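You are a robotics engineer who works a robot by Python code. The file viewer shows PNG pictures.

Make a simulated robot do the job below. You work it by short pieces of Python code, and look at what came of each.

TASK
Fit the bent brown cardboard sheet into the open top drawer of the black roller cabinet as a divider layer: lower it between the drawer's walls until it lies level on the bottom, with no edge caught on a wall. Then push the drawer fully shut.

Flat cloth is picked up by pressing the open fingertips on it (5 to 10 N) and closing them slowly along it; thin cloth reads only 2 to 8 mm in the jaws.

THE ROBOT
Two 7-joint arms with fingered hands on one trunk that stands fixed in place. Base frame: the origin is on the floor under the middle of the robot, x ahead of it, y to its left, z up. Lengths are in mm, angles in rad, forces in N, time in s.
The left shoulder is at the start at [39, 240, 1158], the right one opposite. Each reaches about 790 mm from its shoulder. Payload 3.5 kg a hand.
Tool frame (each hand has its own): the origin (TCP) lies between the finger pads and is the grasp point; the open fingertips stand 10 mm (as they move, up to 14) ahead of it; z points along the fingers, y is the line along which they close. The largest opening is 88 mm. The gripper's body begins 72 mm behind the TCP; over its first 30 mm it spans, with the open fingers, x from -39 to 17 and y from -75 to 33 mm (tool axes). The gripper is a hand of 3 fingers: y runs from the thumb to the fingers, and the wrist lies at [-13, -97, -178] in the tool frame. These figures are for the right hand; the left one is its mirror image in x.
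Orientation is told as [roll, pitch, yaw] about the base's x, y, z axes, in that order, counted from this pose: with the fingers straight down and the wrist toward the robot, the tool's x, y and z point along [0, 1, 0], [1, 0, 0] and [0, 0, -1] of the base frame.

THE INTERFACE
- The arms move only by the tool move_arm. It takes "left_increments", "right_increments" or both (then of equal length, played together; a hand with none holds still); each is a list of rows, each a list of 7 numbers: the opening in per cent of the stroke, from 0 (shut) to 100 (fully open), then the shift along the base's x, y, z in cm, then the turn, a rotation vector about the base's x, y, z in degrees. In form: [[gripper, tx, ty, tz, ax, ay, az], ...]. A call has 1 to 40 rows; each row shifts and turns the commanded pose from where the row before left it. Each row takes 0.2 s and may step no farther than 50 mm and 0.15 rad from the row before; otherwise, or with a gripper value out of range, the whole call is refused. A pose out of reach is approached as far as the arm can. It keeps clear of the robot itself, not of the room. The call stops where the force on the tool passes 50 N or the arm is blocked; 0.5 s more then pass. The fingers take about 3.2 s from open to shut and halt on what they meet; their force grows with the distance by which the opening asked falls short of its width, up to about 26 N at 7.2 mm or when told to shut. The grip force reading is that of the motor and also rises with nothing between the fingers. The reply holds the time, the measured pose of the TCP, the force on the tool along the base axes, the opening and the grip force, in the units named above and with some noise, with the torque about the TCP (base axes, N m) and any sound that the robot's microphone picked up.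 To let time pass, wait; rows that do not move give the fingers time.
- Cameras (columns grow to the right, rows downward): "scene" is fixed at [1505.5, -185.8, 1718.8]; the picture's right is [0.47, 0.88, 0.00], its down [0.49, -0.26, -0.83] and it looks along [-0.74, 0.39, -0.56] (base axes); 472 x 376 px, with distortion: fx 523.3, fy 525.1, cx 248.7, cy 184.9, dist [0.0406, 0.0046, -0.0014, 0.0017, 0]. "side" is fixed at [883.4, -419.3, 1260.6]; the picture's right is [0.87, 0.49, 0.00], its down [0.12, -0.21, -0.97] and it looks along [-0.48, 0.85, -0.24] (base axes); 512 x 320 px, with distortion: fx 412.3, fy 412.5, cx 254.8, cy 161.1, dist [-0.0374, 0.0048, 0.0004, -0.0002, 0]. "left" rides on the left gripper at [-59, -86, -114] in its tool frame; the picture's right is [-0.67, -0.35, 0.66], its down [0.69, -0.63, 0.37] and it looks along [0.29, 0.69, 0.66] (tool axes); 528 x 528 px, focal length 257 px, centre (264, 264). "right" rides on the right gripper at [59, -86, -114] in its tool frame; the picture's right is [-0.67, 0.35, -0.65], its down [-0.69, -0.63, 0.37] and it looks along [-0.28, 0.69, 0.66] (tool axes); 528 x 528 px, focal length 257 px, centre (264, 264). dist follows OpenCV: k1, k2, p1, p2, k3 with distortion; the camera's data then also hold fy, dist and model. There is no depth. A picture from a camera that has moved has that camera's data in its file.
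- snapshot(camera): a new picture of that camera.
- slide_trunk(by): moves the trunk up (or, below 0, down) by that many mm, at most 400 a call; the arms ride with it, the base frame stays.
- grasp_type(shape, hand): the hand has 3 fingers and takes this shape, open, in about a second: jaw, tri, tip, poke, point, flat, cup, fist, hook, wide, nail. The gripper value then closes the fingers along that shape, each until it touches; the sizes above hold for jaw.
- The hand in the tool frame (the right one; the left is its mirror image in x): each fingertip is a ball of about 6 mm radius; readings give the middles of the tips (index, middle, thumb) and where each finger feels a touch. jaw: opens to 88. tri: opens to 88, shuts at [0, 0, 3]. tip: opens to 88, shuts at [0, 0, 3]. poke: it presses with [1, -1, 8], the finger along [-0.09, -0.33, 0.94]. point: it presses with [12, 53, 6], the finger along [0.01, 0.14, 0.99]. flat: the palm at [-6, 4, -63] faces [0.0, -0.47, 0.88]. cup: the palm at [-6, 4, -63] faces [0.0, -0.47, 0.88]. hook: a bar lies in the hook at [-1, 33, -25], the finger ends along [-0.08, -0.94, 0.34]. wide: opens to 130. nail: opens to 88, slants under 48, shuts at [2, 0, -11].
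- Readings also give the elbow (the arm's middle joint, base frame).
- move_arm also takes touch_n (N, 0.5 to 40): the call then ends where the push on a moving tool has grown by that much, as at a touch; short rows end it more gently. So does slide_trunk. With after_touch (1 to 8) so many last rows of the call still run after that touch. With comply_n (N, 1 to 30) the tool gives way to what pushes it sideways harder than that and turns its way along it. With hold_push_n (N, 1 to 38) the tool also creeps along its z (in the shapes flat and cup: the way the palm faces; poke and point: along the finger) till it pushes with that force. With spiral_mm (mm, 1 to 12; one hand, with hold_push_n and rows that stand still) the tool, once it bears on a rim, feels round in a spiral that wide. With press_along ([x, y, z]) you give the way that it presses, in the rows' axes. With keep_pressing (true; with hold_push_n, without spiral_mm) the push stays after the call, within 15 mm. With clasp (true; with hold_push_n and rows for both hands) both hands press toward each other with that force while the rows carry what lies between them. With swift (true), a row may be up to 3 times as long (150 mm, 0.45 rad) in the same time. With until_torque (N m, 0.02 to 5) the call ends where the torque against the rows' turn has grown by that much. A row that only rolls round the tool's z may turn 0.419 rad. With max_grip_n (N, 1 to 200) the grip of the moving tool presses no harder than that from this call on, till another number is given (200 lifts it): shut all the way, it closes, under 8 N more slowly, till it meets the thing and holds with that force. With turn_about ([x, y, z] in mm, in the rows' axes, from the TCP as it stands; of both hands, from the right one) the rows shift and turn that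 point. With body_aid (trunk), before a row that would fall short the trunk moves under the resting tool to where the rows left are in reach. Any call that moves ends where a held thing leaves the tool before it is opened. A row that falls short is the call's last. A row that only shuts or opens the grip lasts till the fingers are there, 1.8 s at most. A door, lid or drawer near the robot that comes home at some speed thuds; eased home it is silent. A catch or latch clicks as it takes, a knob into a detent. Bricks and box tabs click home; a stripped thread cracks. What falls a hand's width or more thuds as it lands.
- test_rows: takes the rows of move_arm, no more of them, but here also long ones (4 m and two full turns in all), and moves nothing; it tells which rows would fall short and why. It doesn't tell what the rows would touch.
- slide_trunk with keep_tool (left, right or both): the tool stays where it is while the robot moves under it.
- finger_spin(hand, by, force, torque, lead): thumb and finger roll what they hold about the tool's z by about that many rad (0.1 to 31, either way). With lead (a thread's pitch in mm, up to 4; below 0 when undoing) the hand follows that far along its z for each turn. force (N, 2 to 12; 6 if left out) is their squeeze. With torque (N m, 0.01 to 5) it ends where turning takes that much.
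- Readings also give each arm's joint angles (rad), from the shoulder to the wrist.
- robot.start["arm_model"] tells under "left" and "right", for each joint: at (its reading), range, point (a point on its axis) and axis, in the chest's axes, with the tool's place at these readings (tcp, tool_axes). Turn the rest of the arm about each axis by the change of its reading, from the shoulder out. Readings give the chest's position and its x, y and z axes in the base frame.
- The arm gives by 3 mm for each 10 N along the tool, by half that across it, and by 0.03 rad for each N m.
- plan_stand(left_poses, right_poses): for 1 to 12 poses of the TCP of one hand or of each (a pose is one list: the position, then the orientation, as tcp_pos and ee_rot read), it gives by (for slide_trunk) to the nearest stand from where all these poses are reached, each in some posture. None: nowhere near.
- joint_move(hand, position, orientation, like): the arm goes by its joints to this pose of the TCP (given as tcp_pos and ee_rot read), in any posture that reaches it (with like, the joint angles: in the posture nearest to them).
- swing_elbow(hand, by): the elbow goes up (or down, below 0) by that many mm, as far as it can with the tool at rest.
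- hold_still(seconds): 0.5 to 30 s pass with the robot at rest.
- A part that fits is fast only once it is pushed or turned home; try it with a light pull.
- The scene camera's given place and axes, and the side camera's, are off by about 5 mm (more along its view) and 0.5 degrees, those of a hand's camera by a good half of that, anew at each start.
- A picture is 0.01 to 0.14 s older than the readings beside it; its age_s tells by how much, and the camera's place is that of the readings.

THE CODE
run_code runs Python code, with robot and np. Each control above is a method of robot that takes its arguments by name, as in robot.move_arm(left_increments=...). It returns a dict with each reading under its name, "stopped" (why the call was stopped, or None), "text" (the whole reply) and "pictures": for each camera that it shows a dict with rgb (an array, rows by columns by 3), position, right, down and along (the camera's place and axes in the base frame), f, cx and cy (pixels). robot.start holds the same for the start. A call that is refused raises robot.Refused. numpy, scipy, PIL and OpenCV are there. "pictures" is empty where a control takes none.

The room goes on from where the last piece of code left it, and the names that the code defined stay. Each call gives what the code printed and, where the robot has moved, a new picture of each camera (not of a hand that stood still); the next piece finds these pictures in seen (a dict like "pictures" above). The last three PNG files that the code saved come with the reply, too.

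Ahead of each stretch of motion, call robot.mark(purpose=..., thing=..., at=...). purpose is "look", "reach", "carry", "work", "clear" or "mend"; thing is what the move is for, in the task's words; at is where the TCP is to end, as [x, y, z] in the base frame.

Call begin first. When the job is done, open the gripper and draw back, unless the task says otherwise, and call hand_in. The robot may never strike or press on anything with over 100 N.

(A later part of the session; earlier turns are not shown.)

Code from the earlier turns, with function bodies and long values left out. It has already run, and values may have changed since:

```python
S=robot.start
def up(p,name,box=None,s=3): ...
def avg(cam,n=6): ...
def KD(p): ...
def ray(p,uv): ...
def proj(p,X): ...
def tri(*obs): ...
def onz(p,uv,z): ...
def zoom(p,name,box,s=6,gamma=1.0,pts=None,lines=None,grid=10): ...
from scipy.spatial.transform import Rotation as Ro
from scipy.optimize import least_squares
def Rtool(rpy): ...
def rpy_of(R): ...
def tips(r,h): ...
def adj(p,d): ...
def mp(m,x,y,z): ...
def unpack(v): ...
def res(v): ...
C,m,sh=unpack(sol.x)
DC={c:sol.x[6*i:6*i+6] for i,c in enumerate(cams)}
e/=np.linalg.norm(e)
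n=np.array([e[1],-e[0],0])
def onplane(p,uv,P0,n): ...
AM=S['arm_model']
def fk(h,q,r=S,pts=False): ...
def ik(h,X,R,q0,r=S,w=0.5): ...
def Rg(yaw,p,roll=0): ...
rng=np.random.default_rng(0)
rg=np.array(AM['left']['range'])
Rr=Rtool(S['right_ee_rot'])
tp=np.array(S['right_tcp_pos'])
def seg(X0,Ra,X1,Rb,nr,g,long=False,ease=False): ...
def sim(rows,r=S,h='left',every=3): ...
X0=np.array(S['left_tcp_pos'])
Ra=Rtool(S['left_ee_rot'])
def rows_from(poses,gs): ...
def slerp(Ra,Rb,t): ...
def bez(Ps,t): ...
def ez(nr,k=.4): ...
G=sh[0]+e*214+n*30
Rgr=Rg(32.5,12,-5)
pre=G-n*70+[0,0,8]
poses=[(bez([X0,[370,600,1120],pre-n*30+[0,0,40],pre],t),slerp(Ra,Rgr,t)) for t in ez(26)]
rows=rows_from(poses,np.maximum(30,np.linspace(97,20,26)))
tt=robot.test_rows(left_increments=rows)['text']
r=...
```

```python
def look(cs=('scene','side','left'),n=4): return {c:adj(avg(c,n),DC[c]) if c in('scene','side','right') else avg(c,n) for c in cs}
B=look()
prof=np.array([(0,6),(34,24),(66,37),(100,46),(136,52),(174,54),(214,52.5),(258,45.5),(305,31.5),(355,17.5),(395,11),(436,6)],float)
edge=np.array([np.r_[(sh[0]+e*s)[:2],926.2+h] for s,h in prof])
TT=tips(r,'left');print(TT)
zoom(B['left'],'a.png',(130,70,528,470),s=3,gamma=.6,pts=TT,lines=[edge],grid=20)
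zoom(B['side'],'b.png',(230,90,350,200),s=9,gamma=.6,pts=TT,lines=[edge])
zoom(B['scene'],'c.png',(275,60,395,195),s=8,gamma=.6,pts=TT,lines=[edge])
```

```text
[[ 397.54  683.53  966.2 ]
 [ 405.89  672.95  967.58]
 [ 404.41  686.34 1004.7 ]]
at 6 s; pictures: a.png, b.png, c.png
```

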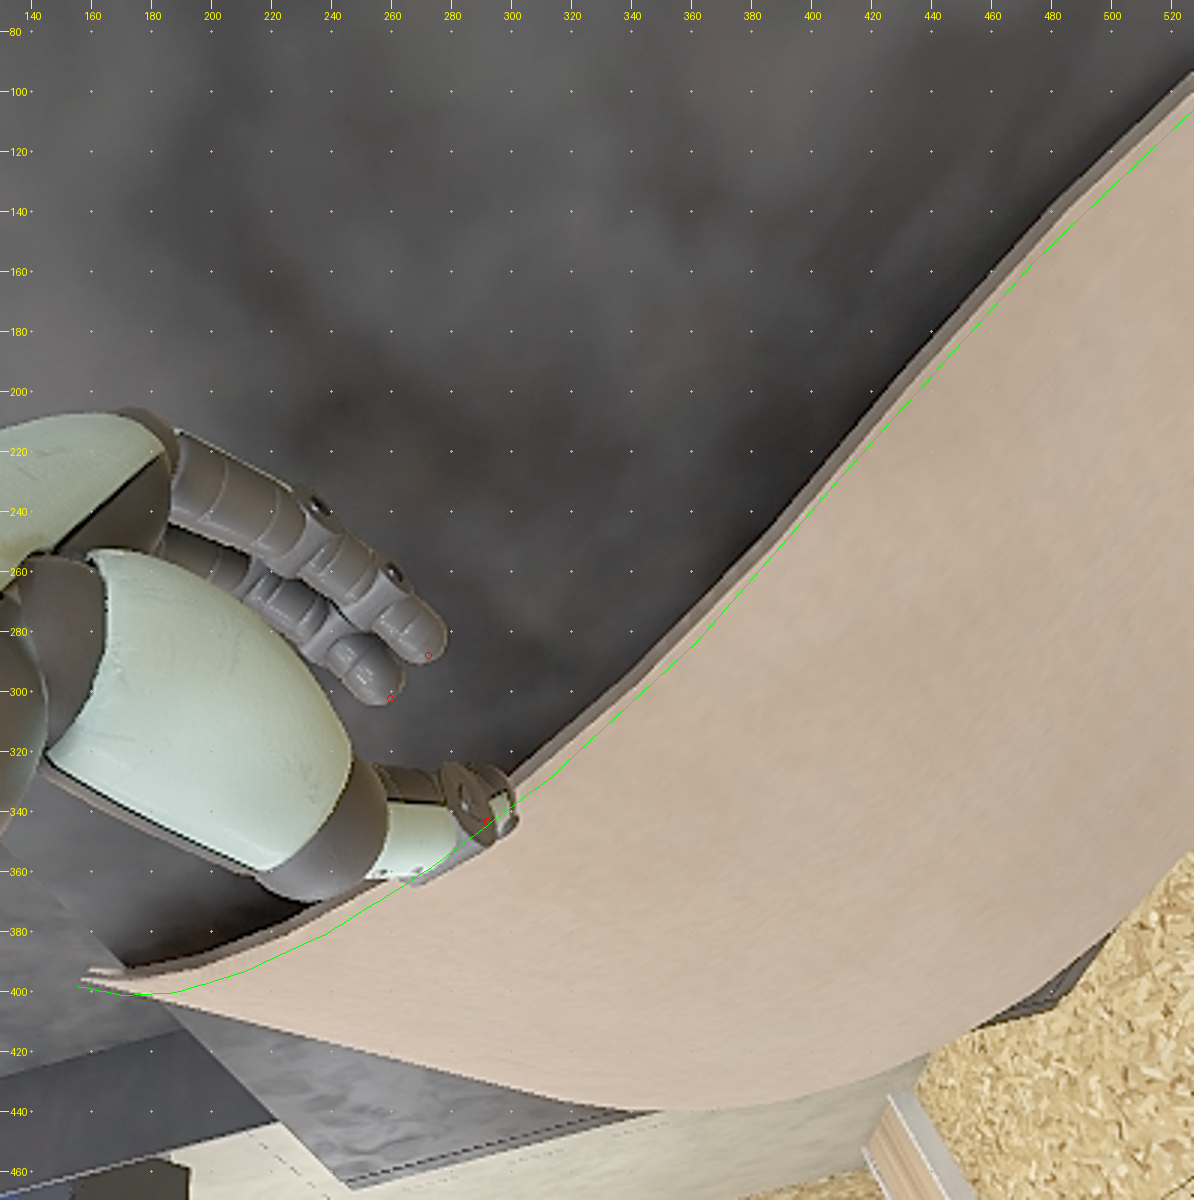

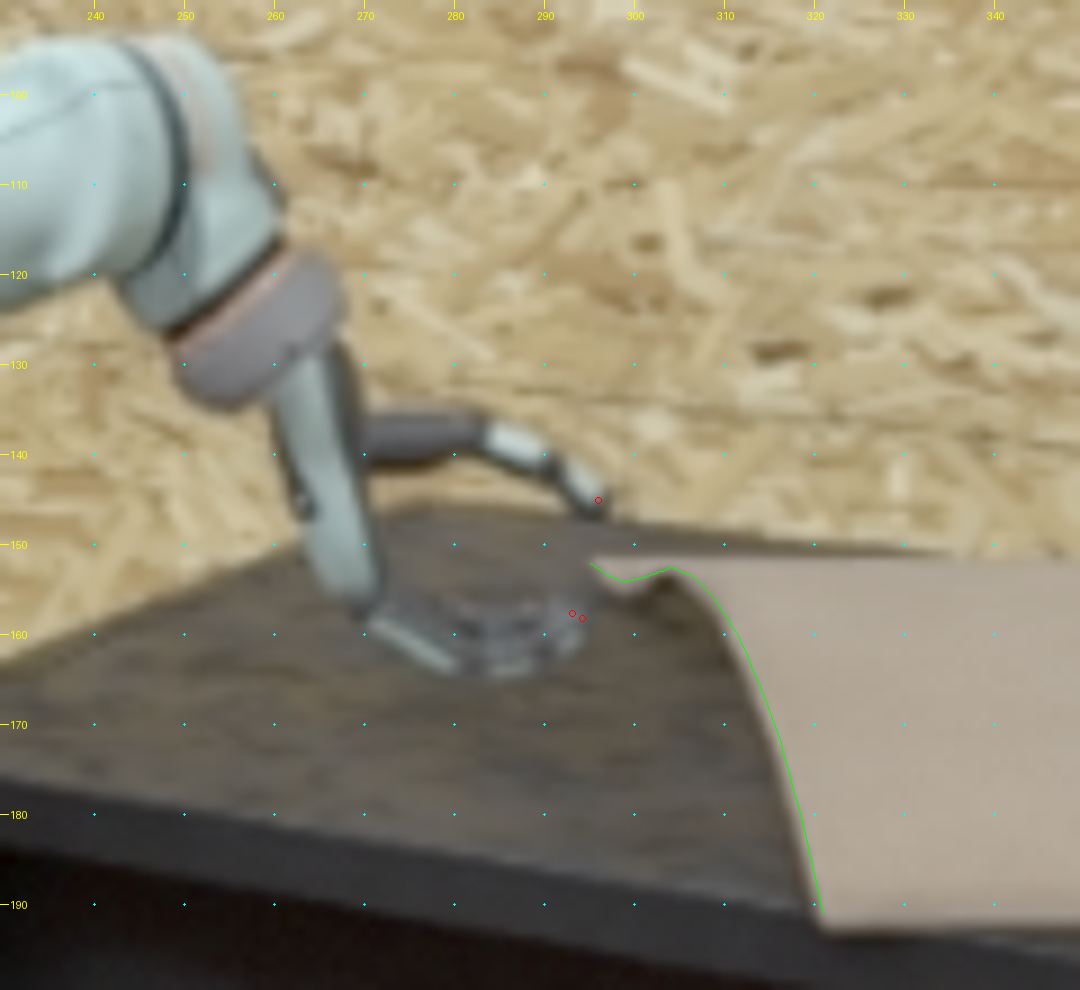

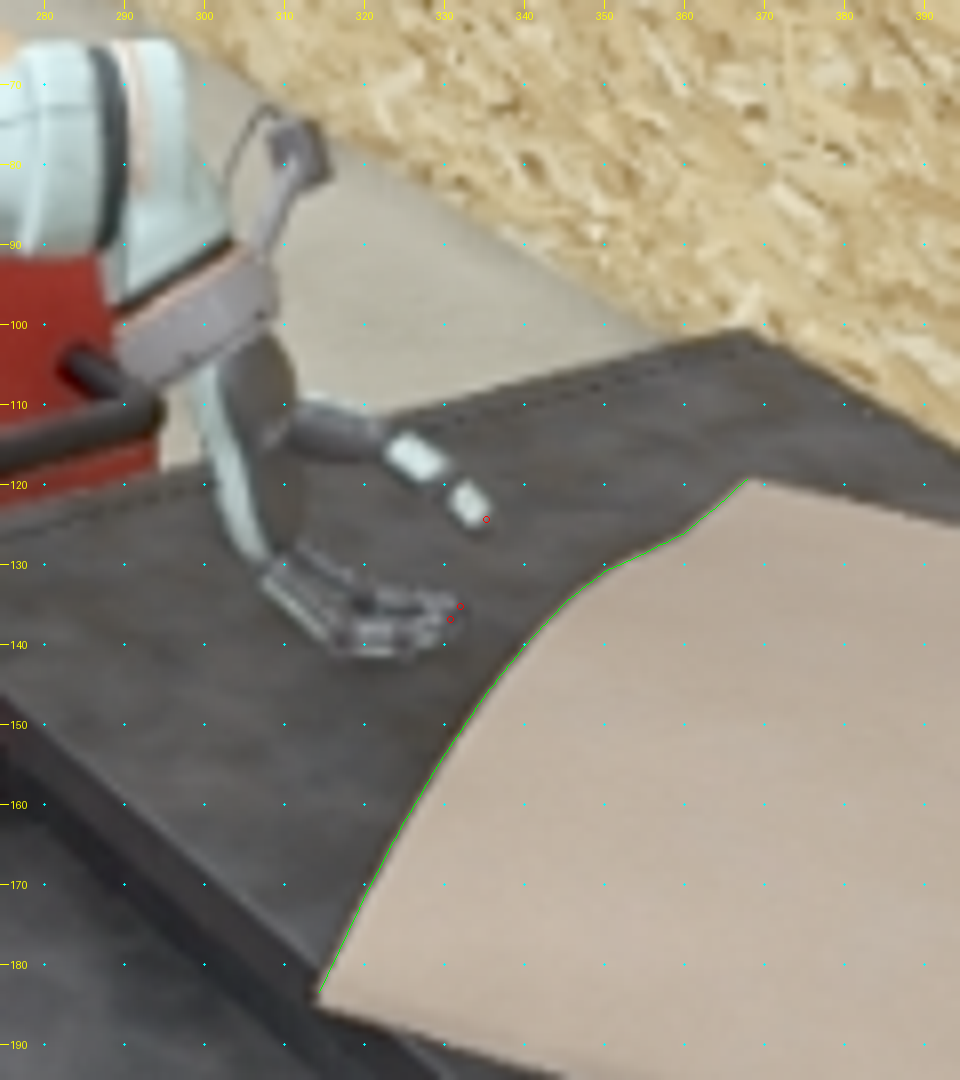

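```python
def cur(r,h='left'): return np.array(r[h+'_tcp_pos'],float),Rtool(r[h+'_ee_rot'])
def brief(r):
    print('\n'.join(l for l in r['text'].split('\n') if not l.startswith('right_') and not l.startswith('chest axes') and not l.startswith('trunk travel')))
Xc,Rc=cur(r)
G=sh[0]+e*214+n*50;G[2]=976
poses=[(bez([Xc,Xc+n*20+[0,0,-10],G-n*30,G],t),slerp(Rc,Rgr,t)) for t in ez(8,.6)]
rows=rows_from(poses,30)+[[0,0,0,0,0,0,0]]*3
robot.mark(purpose='reach',thing='bent brown cardboard sheet',at=G.tolist())
r=robot.move_arm(left_increments=rows);brief(r)
B=look();TT=tips(r,'left')
zoom(B['left'],'a.png',(0,0,528,528),s=2,gamma=.6,pts=TT,lines=[edge],grid=40)
zoom(B['side'],'b.png',(250,90,450,210),s=7,gamma=.6,pts=TT,lines=[edge])
zoom(B['scene'],'c.png',(295,60,472,230),s=6,gamma=.6,pts=TT,lines=[edge])
```

```text
time_s: 10.1
left_tcp_pos: [472.7, 730.5, 975.7]
left_ee_rot: [0.373, 1.341, -2.192]
left_ft_force: [-0.1, -0.6, 0.3]
left_mean force: [0.25, -0.05, 0.2]
left_torque: [0.02, -0.01, 0.02]
left_width: 0.1
left_gripper_force: 25.9
left_shape: jaw
left_fingertips: [[-4.4, 1.8, 2.8], [10.6, 2.2, 3.2], [-0.8, -7.8, 3.0]]
left_touch: [[-5.2, -0.8, 3.3], [10.6, -1.0, 2.3], [0.4, -4.9, 2.2]]
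left_joint angles: [0.182, 1.115, 0.471, 1.335, 1.3, -1.41, -2.512]
left_elbow: [97.1, 514.6, 1032.8]
left joints allow a turn about the tool's z of: [3.84, -6.283]
chest position: [11.1, 2.4, 1157.0]
at 10 s; pictures: scene, left, side, a.png, b.png, c.png
```

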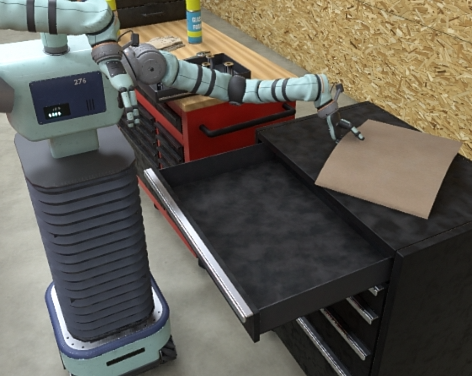

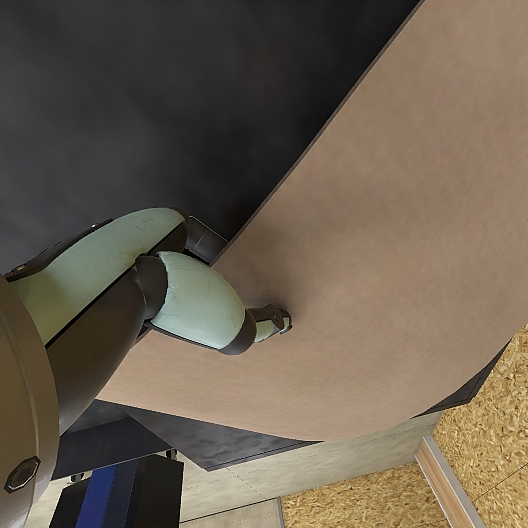

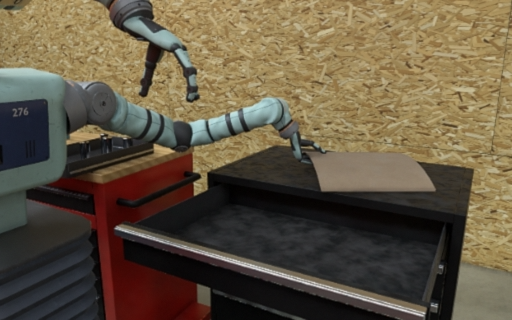

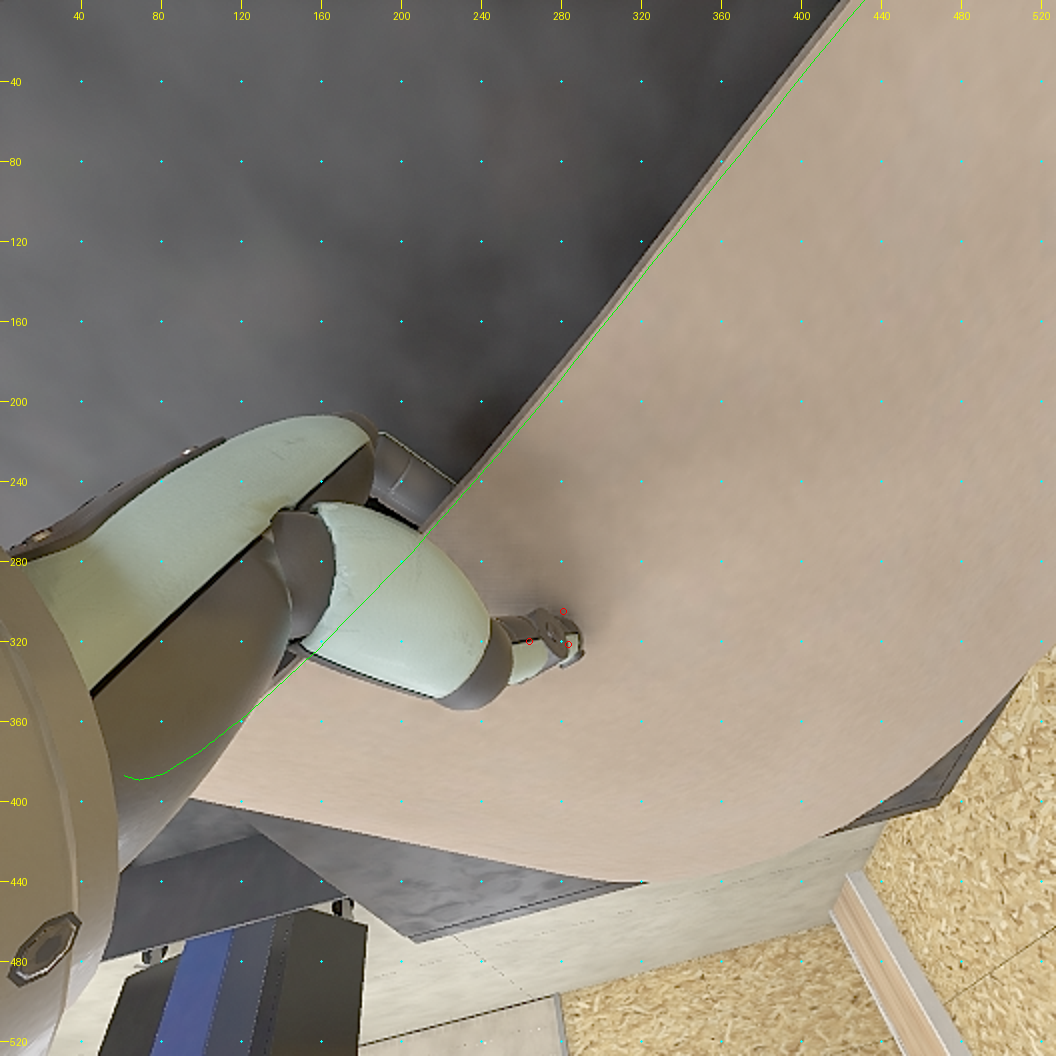

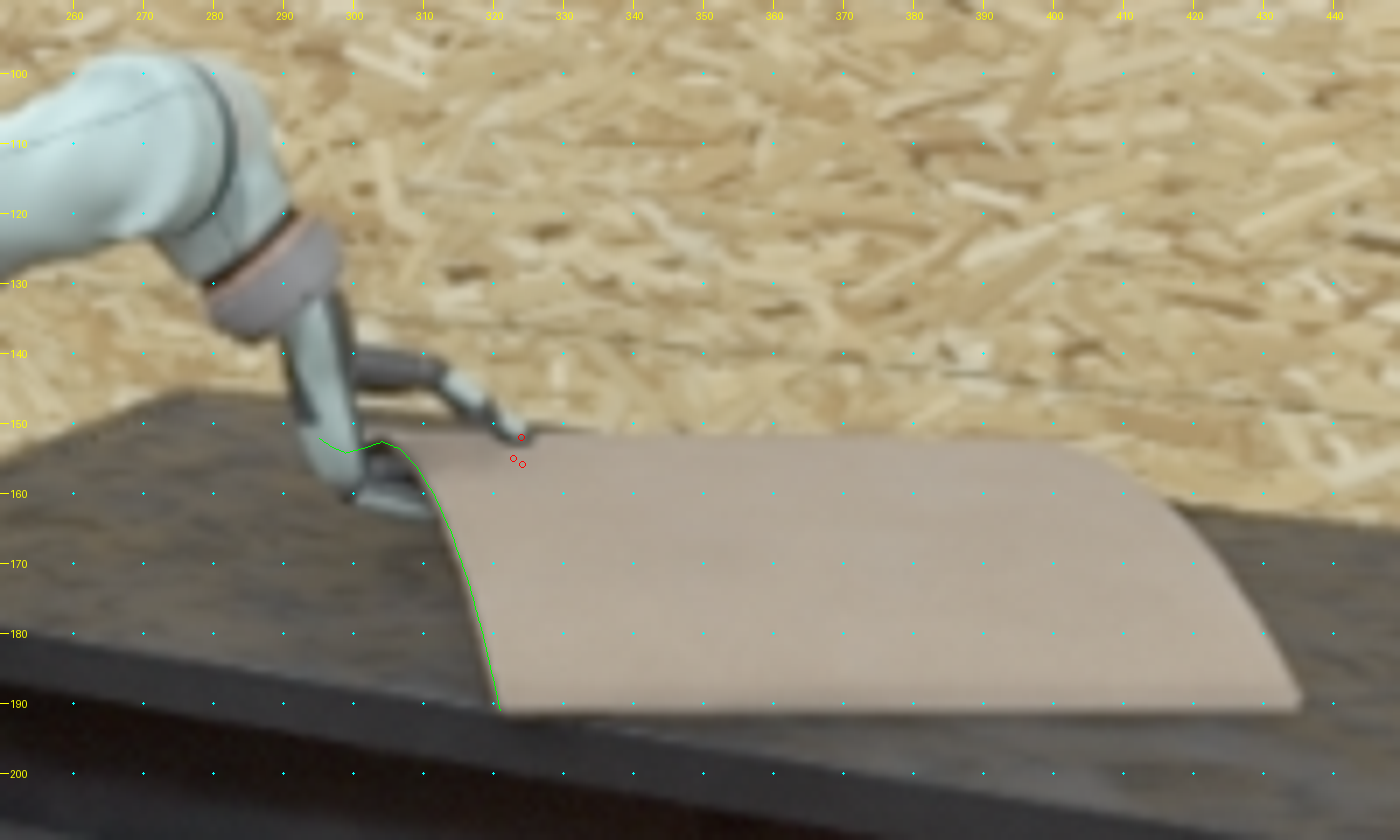

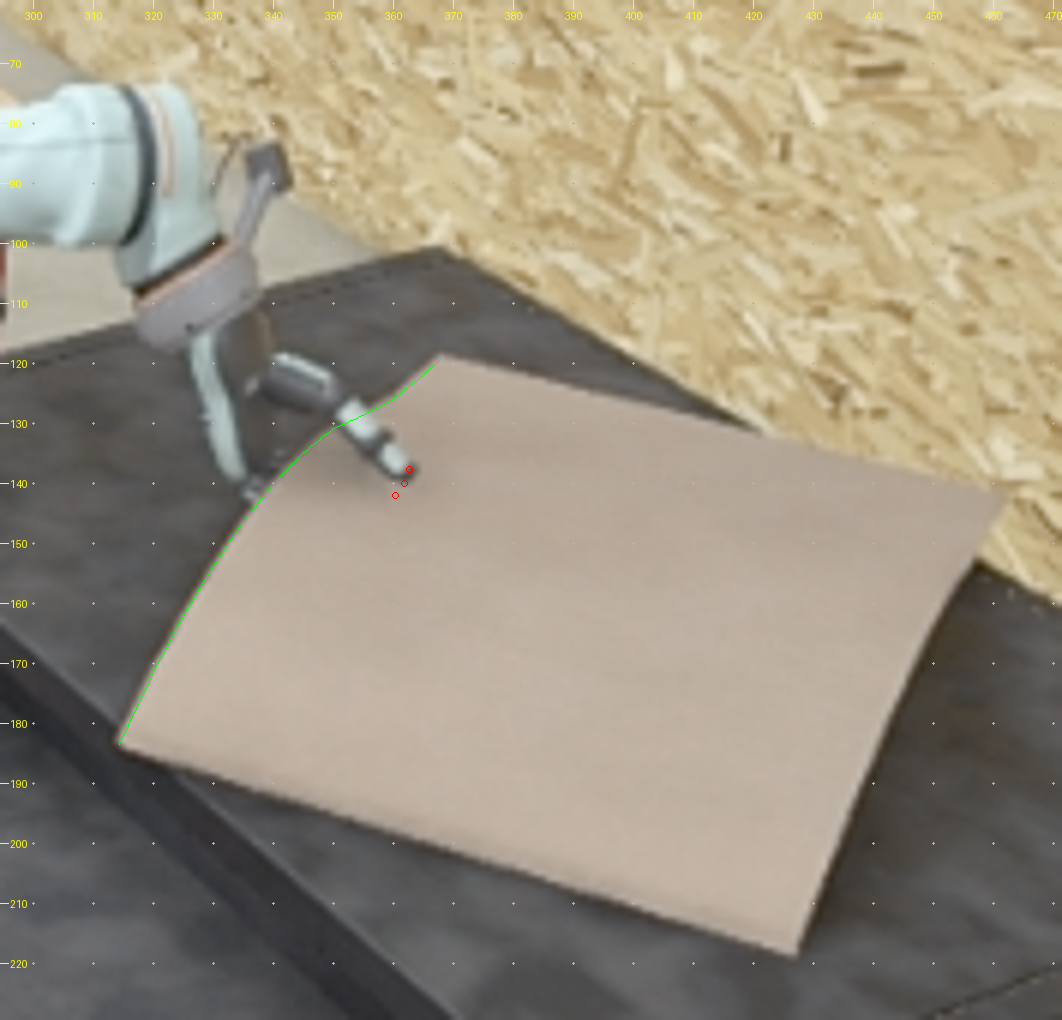

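```python
Xg,Rgm=cur(r)
SHt=(sh+np.array([[0,0,3],[0,0,0],[0,0,3],[0,0,0]])-Xg)@Rgm
Et=(edge+[0,0,2]-Xg)@Rgm; Ft=(edge+n*300-Xg)@Rgm
def outline(X,R): 
    a=X+Et@R.T;b=X+Ft@R.T
    return np.vstack([a,b[::-1],a[:1]])
L1=Xg+[0,-15,70]
poses=[(bez([Xg,Xg+[0,0,40],L1],t),slerp(Rgm,Rg(33.5,7,-5),t)) for t in ez(7,.7)]
robot.mark(purpose='carry',thing='bent brown cardboard sheet',at=L1.tolist())
r=robot.move_arm(left_increments=rows_from(poses,0));brief(r)
B=look();O=outline(*cur(r))
zoom(B['side'],'b.png',(250,70,470,210),s=6,gamma=.6,lines=[O])
zoom(B['scene'],'c.png',(285,30,472,230),s=5,gamma=.6,lines=[O])
```

```text
time_s: 11.8
left_tcp_pos: [472.7, 714.0, 1046.2]
left_ee_rot: [0.602, 1.416, -1.946]
left_ft_force: [0.4, -0.2, 0.1]
left_torque: [-0.11, 0.03, 0.01]
left_width: 0.1
left_gripper_force: 26.3
left_shape: jaw
left_fingertips: [[-4.4, 1.8, 2.8], [9.7, 2.4, 1.8], [-0.3, -9.6, 2.0]]
left_touch: [[-5.8, -0.6, 3.2], [10.1, -0.5, 2.6], [-0.2, -5.1, 1.3]]
left_joint angles: [0.154, 1.175, 0.541, 1.482, 1.319, -1.491, -2.367]
left_elbow: [91.5, 520.1, 1052.7]
left joints allow a turn about the tool's z of: [3.491, -6.283]
chest position: [11.0, 2.3, 1157.3]
at 12 s; pictures: scene, left, side, b.png, c.png
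```

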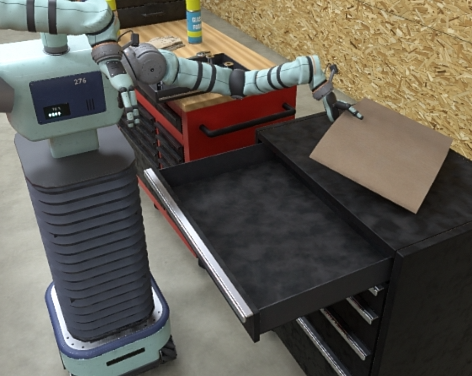

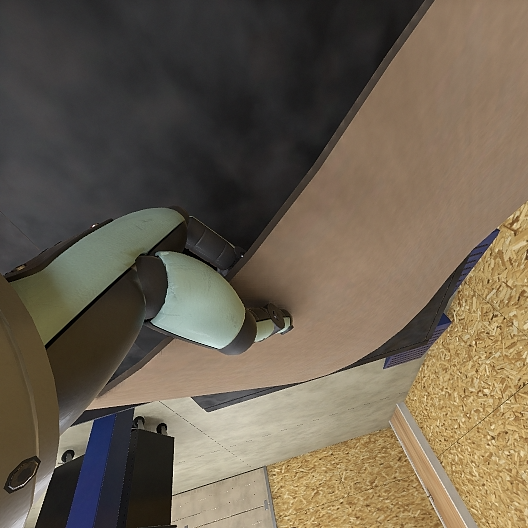

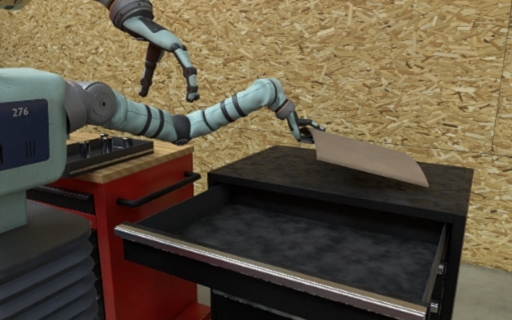

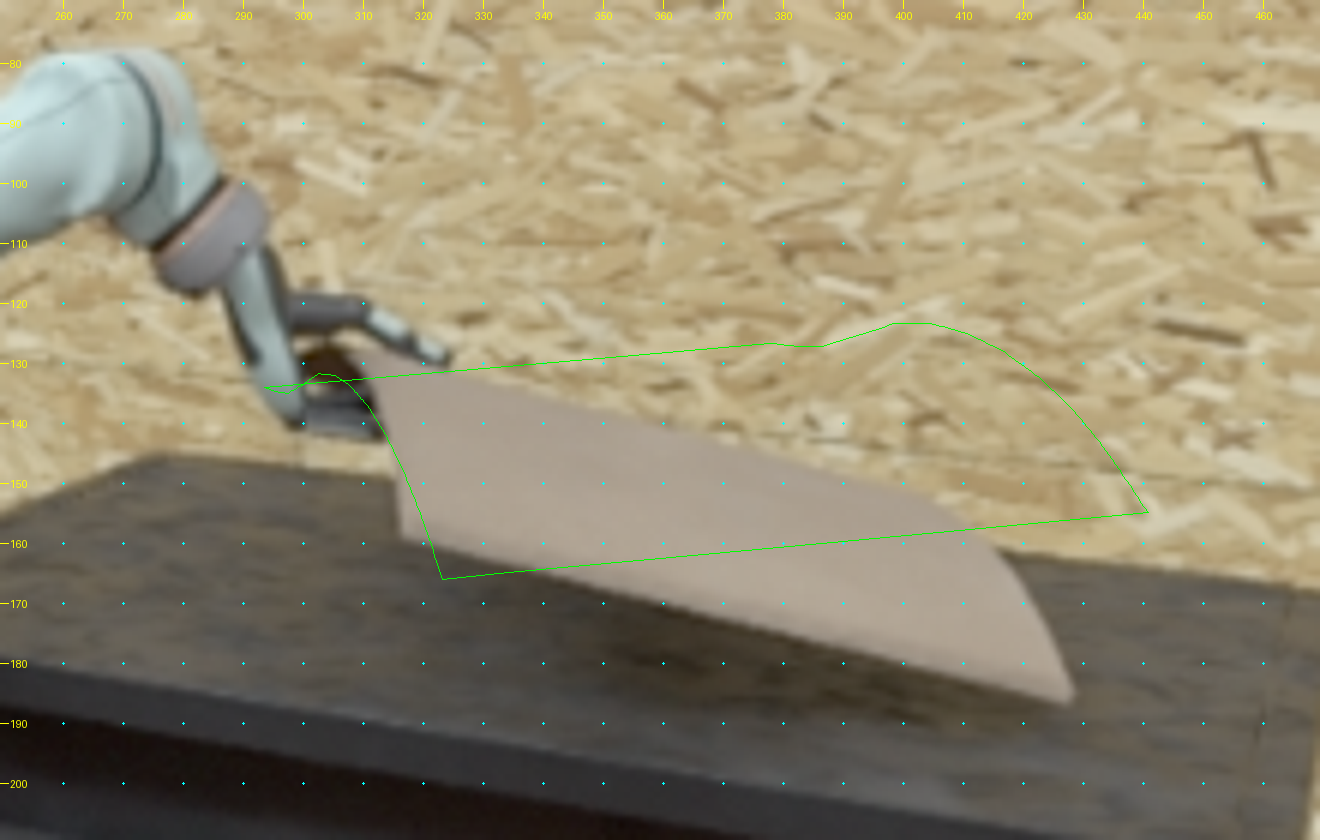

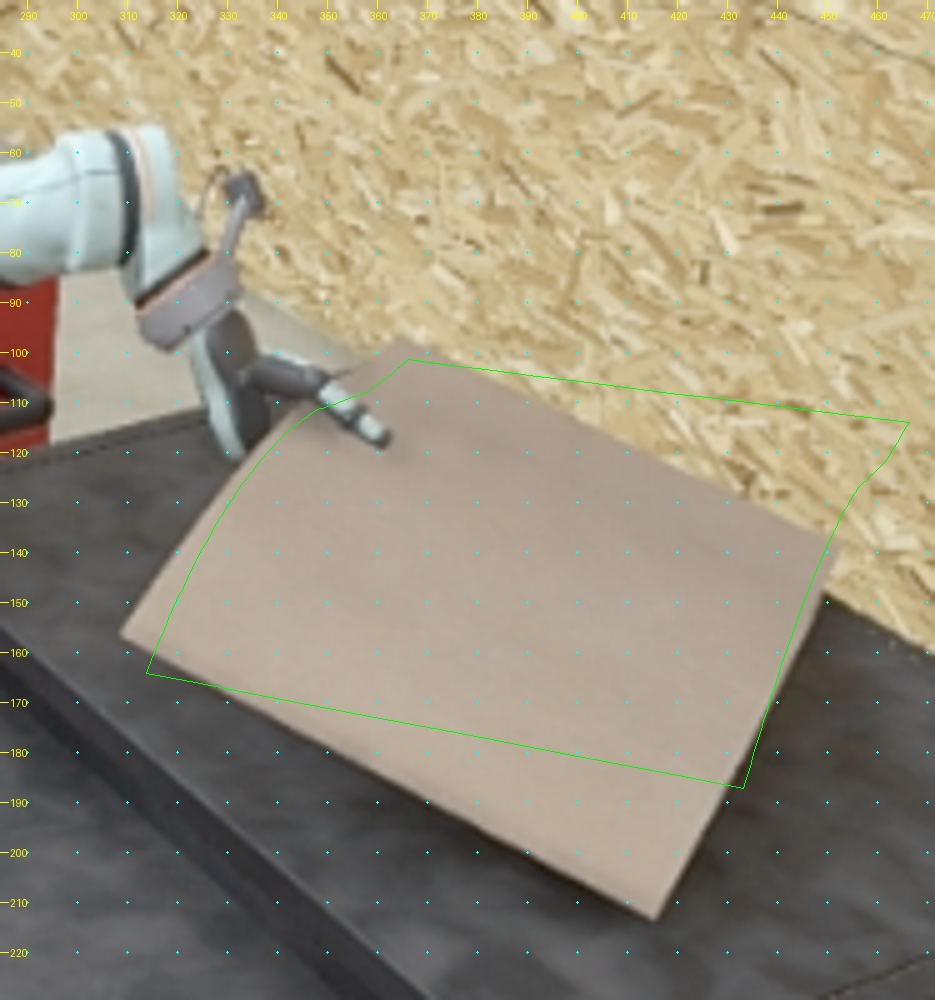

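```python
# sheet frame: origin at FL corner on table, axes (n,e,z)
Bs=np.array([n,e,[0,0,1.]]).T;Os=np.r_[sh[0][:2],926.2]
CS=(sh-Os)@Bs;print(CS)
OS=np.vstack([(edge-Os)@Bs,((edge+300*n-Os)@Bs)[::-1],(edge[:1]-Os)@Bs])
def fitsheet(ob,X0,R0_):
    def f(v):
        R=Ro.from_rotvec(v[3:]).as_matrix()@R0_
        return np.concatenate([proj(p,v[:3]+R@CS[i])[0]-uv for i,p,uv in ob])
    s=least_squares(f,np.r_[X0,0,0,0],x_scale='jac');R=Ro.from_rotvec(s.x[3:]).as_matrix()@R0_
    print('res',s.fun.round(1));print('corners',s.x[:3]+CS@R.T);print('rpy',Ro.from_matrix(R).as_euler('xyz',degrees=True))
    return s.x[:3],R
Xs,Rs=fitsheet([(0,B['scene'],(308.3,156.8)),(1,B['scene'],(415.8,214)),(2,B['scene'],(365.5,97)),(3,B['scene'],(452.5,138.3)),(0,B['side'],(316.3,159.3)),(1,B['side'],(428.3,186.8))],Os,Bs)
Xc,Rc=cur(r);print('tcp in sheet',Rs.T@(Xc-Xs),'was',Bs.T@(Xg-Os))
print(Ro.from_matrix(Rs.T@Rc@(Bs.T@Rgm).T).as_rotvec(degrees=True))
```

```text
[[  0.     0.     1.22]
 [300.88   0.84   0.04]
 [  0.   435.33   7.52]
 [299.27 440.41   4.77]]
res [ 0.1 -0.1 -0.1 -0.7 -1.  -0.3  0.9  0.5  0.1  0.1  0.1  0.6]
corners [[ 539.42  502.33 1017.62]
 [ 785.    658.83  941.93]
 [ 305.71  869.65 1014.12]
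 [ 547.38 1028.64  937.22]]
rpy [-1.3  14.34 32.35]
tcp in sheet [ 48.04 213.51  47.88] was [ 48.44 215.49  49.5 ]
[  1.01 -19.3    1.1 ]
at 12 s; pictures: none, as the robot has not moved
```

```python
Xc,Rc=cur(r)
grid=np.array([[u,s,h] for u in np.linspace(0,300,7) for s,h in prof])
GT=((Xs+grid@Rs.T)-Xc)@Rc
def segd(P,a,b):
    t=np.clip((P-a)@(b-a)/((b-a)@(b-a)),0,1);return np.linalg.norm(P-a-t[:,None]*(b-a),axis=1).min()
def sim2(poses,r,every=2):
    q=np.array(r['left_joint angles'])
    for i,(X,R) in enumerate(poses):
        q,er=ik('left',X,R,q,r)
        if i%every==0 or i==len(poses)-1:
            PP=fk('left',q,r,True)[2];W=X+GT@R.T
            print(i,X.round(),q,round(er,1),'elb',PP[3].round(),'wr',PP[5].round(),'clr',round(min(segd(W,PP[1],PP[3]),segd(W,PP[3],PP[5]))),'minz',W[:,2].min().round(),'ymax',W[:,1].max().round())
H1=np.array([520,278,1060.]);RH=Rg(91,7,-5)
poses1=[(bez([Xc,Xc+[0,-30,45],[510,420,1075],H1],t),slerp(Rc,RH,t)) for t in ez(22,.6)]
I1=np.array([520,278,945.]);I2=np.array([520,322,872.])
poses2=[(bez([H1,I1],t),slerp(RH,Rg(91,10,-5),t)) for t in ez(5)][1:]+[(bez([I1,I2],t),slerp(Rg(91,10,-5),Rg(91,12,-5),t)) for t in ez(4)][1:]
poses3=[(bez([I2,[520,258,880]],t),slerp(Rg(91,12,-5),Rg(91,65,-5),t)) for t in ez(8,0)][1:]
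sim2(poses1+poses2+poses3,r)
rowsL=rows_from(poses1+poses2+poses3,0)
Xr,Rr=cur(r,'right')
rowsR=seg(Xr,Rr,Xr+[-30,-190,0],Rr,14,100,ease=True);rowsR+=[[100,0,0,0,0,0,0]]*(len(rowsL)-14)
print(robot.test_rows(left_increments=rowsL)['text'])
print(robot.test_rows(left_increments=rowsL,right_increments=rowsR)['text'])
```

```text
0 [ 473.  714. 1046.] [ 0.17  1.17  0.53  1.46  1.32 -1.49 -2.37] 0.0 elb [  94.  522. 1050.] wr [ 338.  620. 1166.] clr 157 minz 938.0 ymax 1025.0
2 [ 473.  708. 1052.] [ 0.18  1.19  0.51  1.5   1.29 -1.52 -2.27] 0.0 elb [  96.  523. 1053.] wr [ 343.  607. 1172.] clr 157 minz 945.0 ymax 1023.0
4 [ 474.  694. 1060.] [ 0.19  1.2   0.47  1.57  1.25 -1.59 -2.1 ] 0.0 elb [  99.  523. 1057.] wr [ 352.  584. 1179.] clr 157 minz 952.0 ymax 1012.0
6 [ 477.  667. 1067.] [ 0.23  1.21  0.39  1.66  1.23 -1.72 -1.85] 0.0 elb [ 108.  523. 1061.] wr [ 366.  546. 1186.] clr 157 minz 960.0 ymax 988.0
8 [ 482.  625. 1073.] [ 0.33  1.22  0.25  1.77  1.24 -1.92 -1.52] 0.0 elb [ 128.  520. 1065.] wr [ 384.  493. 1192.] clr 157 minz 965.0 ymax 945.0
10 [ 489.  569. 1075.] [ 0.51  1.19  0.05  1.86  1.32 -2.24 -1.13] 0.0 elb [ 164.  509. 1066.] wr [ 407.  427. 1194.] clr 154 minz 968.0 ymax 885.0
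12 [ 497.  505. 1075.] [ 0.74  1.17 -0.24  1.89  1.58 -2.61 -0.59] 0.0 elb [ 209.  493. 1080.] wr [ 433.  354. 1194.] clr 92 minz 968.0 ymax 811.0
14 [ 504.  441. 1073.] [ 1.12  1.23 -0.76  1.87  1.96 -2.78 -0.02] 0.0 elb [ 252.  476. 1141.] wr [ 459.  282. 1192.] clr 105 minz 966.0 ymax 732.0
16 [ 511.  382. 1069.] [ 1.46  1.14 -1.18  1.79  2.2  -2.81  0.32] 0.0 elb [ 295.  437. 1187.] wr [ 483.  220. 1188.] clr 126 minz 962.0 ymax 657.0
18 [ 515.  334. 1065.] [ 1.64  1.01 -1.4   1.67  2.34 -2.78  0.48] 0.0 elb [ 325.  394. 1211.] wr [ 503.  170. 1184.] clr 130 minz 959.0 ymax 593.0
20 [ 518.  299. 1062.] [ 1.73  0.89 -1.5   1.56  2.43 -2.76  0.57] 0.0 elb [ 342.  358. 1222.] wr [ 517.  135. 1181.] clr 132 minz 956.0 ymax 545.0
22 [ 520.  278. 1060.] [ 1.77  0.82 -1.56  1.48  2.48 -2.74  0.61] 0.0 elb [ 351.  335. 1227.] wr [ 527.  113. 1179.] clr 134 minz 954.0 ymax 524.0
24 [ 520.  278. 1017.] [ 1.64  0.79 -1.48  1.48  2.36 -2.71  0.6 ] 0.0 elb [ 354.  339. 1191.] wr [ 527.  116. 1138.] clr 136 minz 905.0 ymax 523.0
26 [520. 278. 963.] [ 1.48  0.75 -1.39  1.45  2.19 -2.67  0.56] 0.0 elb [ 353.  341. 1143.] wr [ 527.  119. 1089.] clr 139 minz 846.0 ymax 521.0
28 [520. 287. 930.] [ 1.37  0.73 -1.31  1.43  2.04 -2.63  0.5 ] 0.0 elb [ 346.  347. 1112.] wr [ 527.  130. 1058.] clr 141 minz 809.0 ymax 529.0
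30 [520. 313. 887.] [ 1.23  0.74 -1.22  1.4   1.81 -2.51  0.34] 0.0 elb [ 331.  360. 1076.] wr [ 527.  158. 1019.] clr 145 minz 762.0 ymax 554.0
32 [520. 314. 873.] [ 1.17  0.76 -1.13  1.42  1.73 -2.38  0.22] 0.0 elb [ 321.  373. 1067.] wr [ 527.  177. 1022.] clr 149 minz 721.0 ymax 544.0
34 [520. 298. 875.] [ 1.12  0.81 -0.99  1.48  1.76 -2.24  0.1 ] 0.0 elb [ 311.  389. 1066.] wr [ 526.  199. 1052.] clr 152 minz 678.0 ymax 498.0
36 [520. 282. 877.] [ 1.06  0.85 -0.85  1.51  1.8  -2.11 -0.02] 0.0 elb [ 299.  403. 1061.] wr [ 525.  226. 1072.] clr 154 minz 646.0 ymax 442.0
38 [520. 266. 879.] [ 0.99  0.86 -0.71  1.52  1.86 -1.98 -0.15] 0.0 elb [ 286.  414. 1051.] wr [ 524.  256. 1082.] clr 156 minz 626.0 ymax 377.0
39 [520. 258. 880.] [ 0.95  0.87 -0.64  1.52  1.89 -1.92 -0.21] 0.0 elb [ 280.  418. 1045.] wr [ 524.  271. 1082.] clr 157 minz 622.0 ymax 343.0
every row is in reach
left fingertips at the last pose, as now bent (base frame): [[515.0, 257.0, 876.0], [530.0, 258.0, 878.0], [519.0, 267.0, 882.0]]
every row is in reach
left fingertips at the last pose, as now bent (base frame): [[515.0, 257.0, 876.0], [530.0, 258.0, 878.0], [519.0, 267.0, 882.0]]
right fingertips at the last pose, as now bent (base frame): [[473.0, -119.0, 1204.0], [474.0, -133.0, 1203.0], [374.0, -124.0, 1205.0]]
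at 12 s; pictures: scene, side
```

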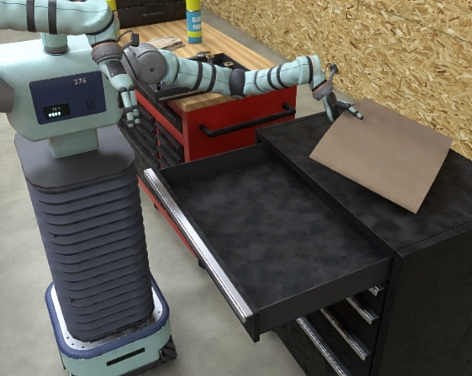

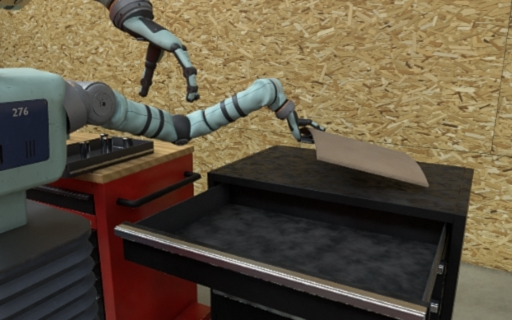

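```python
H1=np.array([520,276,1035.]);RH=Rg(91,7,-5)
robot.mark(purpose='carry',thing='bent brown cardboard sheet',at=H1.tolist())
r=robot.swing_elbow(hand='left',by=90);print(r['left_elbow'],r['left_joint angles'],r['left_tcp_pos'],r.get('left_touch'),r['stopped'])
Xc,Rc=cur(r)
poses1=[(bez([Xc,Xc+[0,-25,60],[505,400,1075],[520,285,1075],H1],t),slerp(Rc,RH,t)) for t in ez(26,.6)]
rowsL=rows_from(poses1,0)
Xr,Rr=cur(r,'right')
rowsR=seg(Xr,Rr,Xr+[-15,-150,0],Rr,14,100,ease=True);rowsR+=[[100,0,0,0,0,0,0]]*(len(rowsL)-14)
tt=robot.test_rows(left_increments=rowsL,right_increments=rowsR)['text'];print(tt)
if tt.startswith('every row') and r['stopped'] is None:
    r=robot.move_arm(left_increments=rowsL,right_increments=rowsR);brief(r)
B=look(('scene','side'))
OT=((Xs+OS@Rs.T)-poses1[0][0])@poses1[0][1]
Xc,Rc=cur(r);O=Xc+OT@Rc.T
zoom(B['side'],'b.png',(120,50,470,320),s=4,gamma=.6,lines=[O])
zoom(B['scene'],'c.png',(130,40,420,330),s=4,gamma=.6,lines=[O])
```

```text
[58.1, 542.5, 1134.3] [-0.103, 1.48, 0.37, 1.468, 1.463, -1.112, -2.292] [472.9, 714.1, 1046.5] [[-5.2, -1.0, 2.1], [10.1, -0.8, 2.4], [-0.4, -4.3, 2.1]] None
every row is in reach
left fingertips at the last pose, as now bent (base frame): [[515.0, 279.0, 1032.0], [530.0, 278.0, 1034.0], [519.0, 279.0, 1044.0]]
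right fingertips at the last pose, as now bent (base frame): [[488.0, -79.0, 1204.0], [489.0, -93.0, 1203.0], [389.0, -84.0, 1205.0]]
time_s: 19.1
left_tcp_pos: [520.4, 275.9, 1035.5]
left_ee_rot: [0.649, 1.424, -0.903]
left_ft_force: [-0.2, -0.4, -1.3]
left_torque: [-0.09, -0.01, -0.03]
left_width: 0.1
left_gripper_force: 25.7
left_shape: jaw
left_fingertips: [[-4.4, 1.8, 2.8], [9.7, 2.4, 1.8], [-0.3, -8.3, 2.4]]
left_touch: [[-4.3, -0.9, 4.2], [9.9, -2.6, 2.6], [-0.1, -5.8, 0.4]]
left_joint angles: [1.859, 0.794, -1.752, 1.504, 2.337, -2.423, 0.422]
left_elbow: [353.1, 322.3, 1245.4]
left joints allow a turn about the tool's z of: [0.524, -2.094]
right joints allow a turn about the tool's z of: [5.236, -0.698]
chest position: [12.6, 0.1, 1157.6]
at 19 s; pictures: scene, right, left, side, b.png, c.png
```

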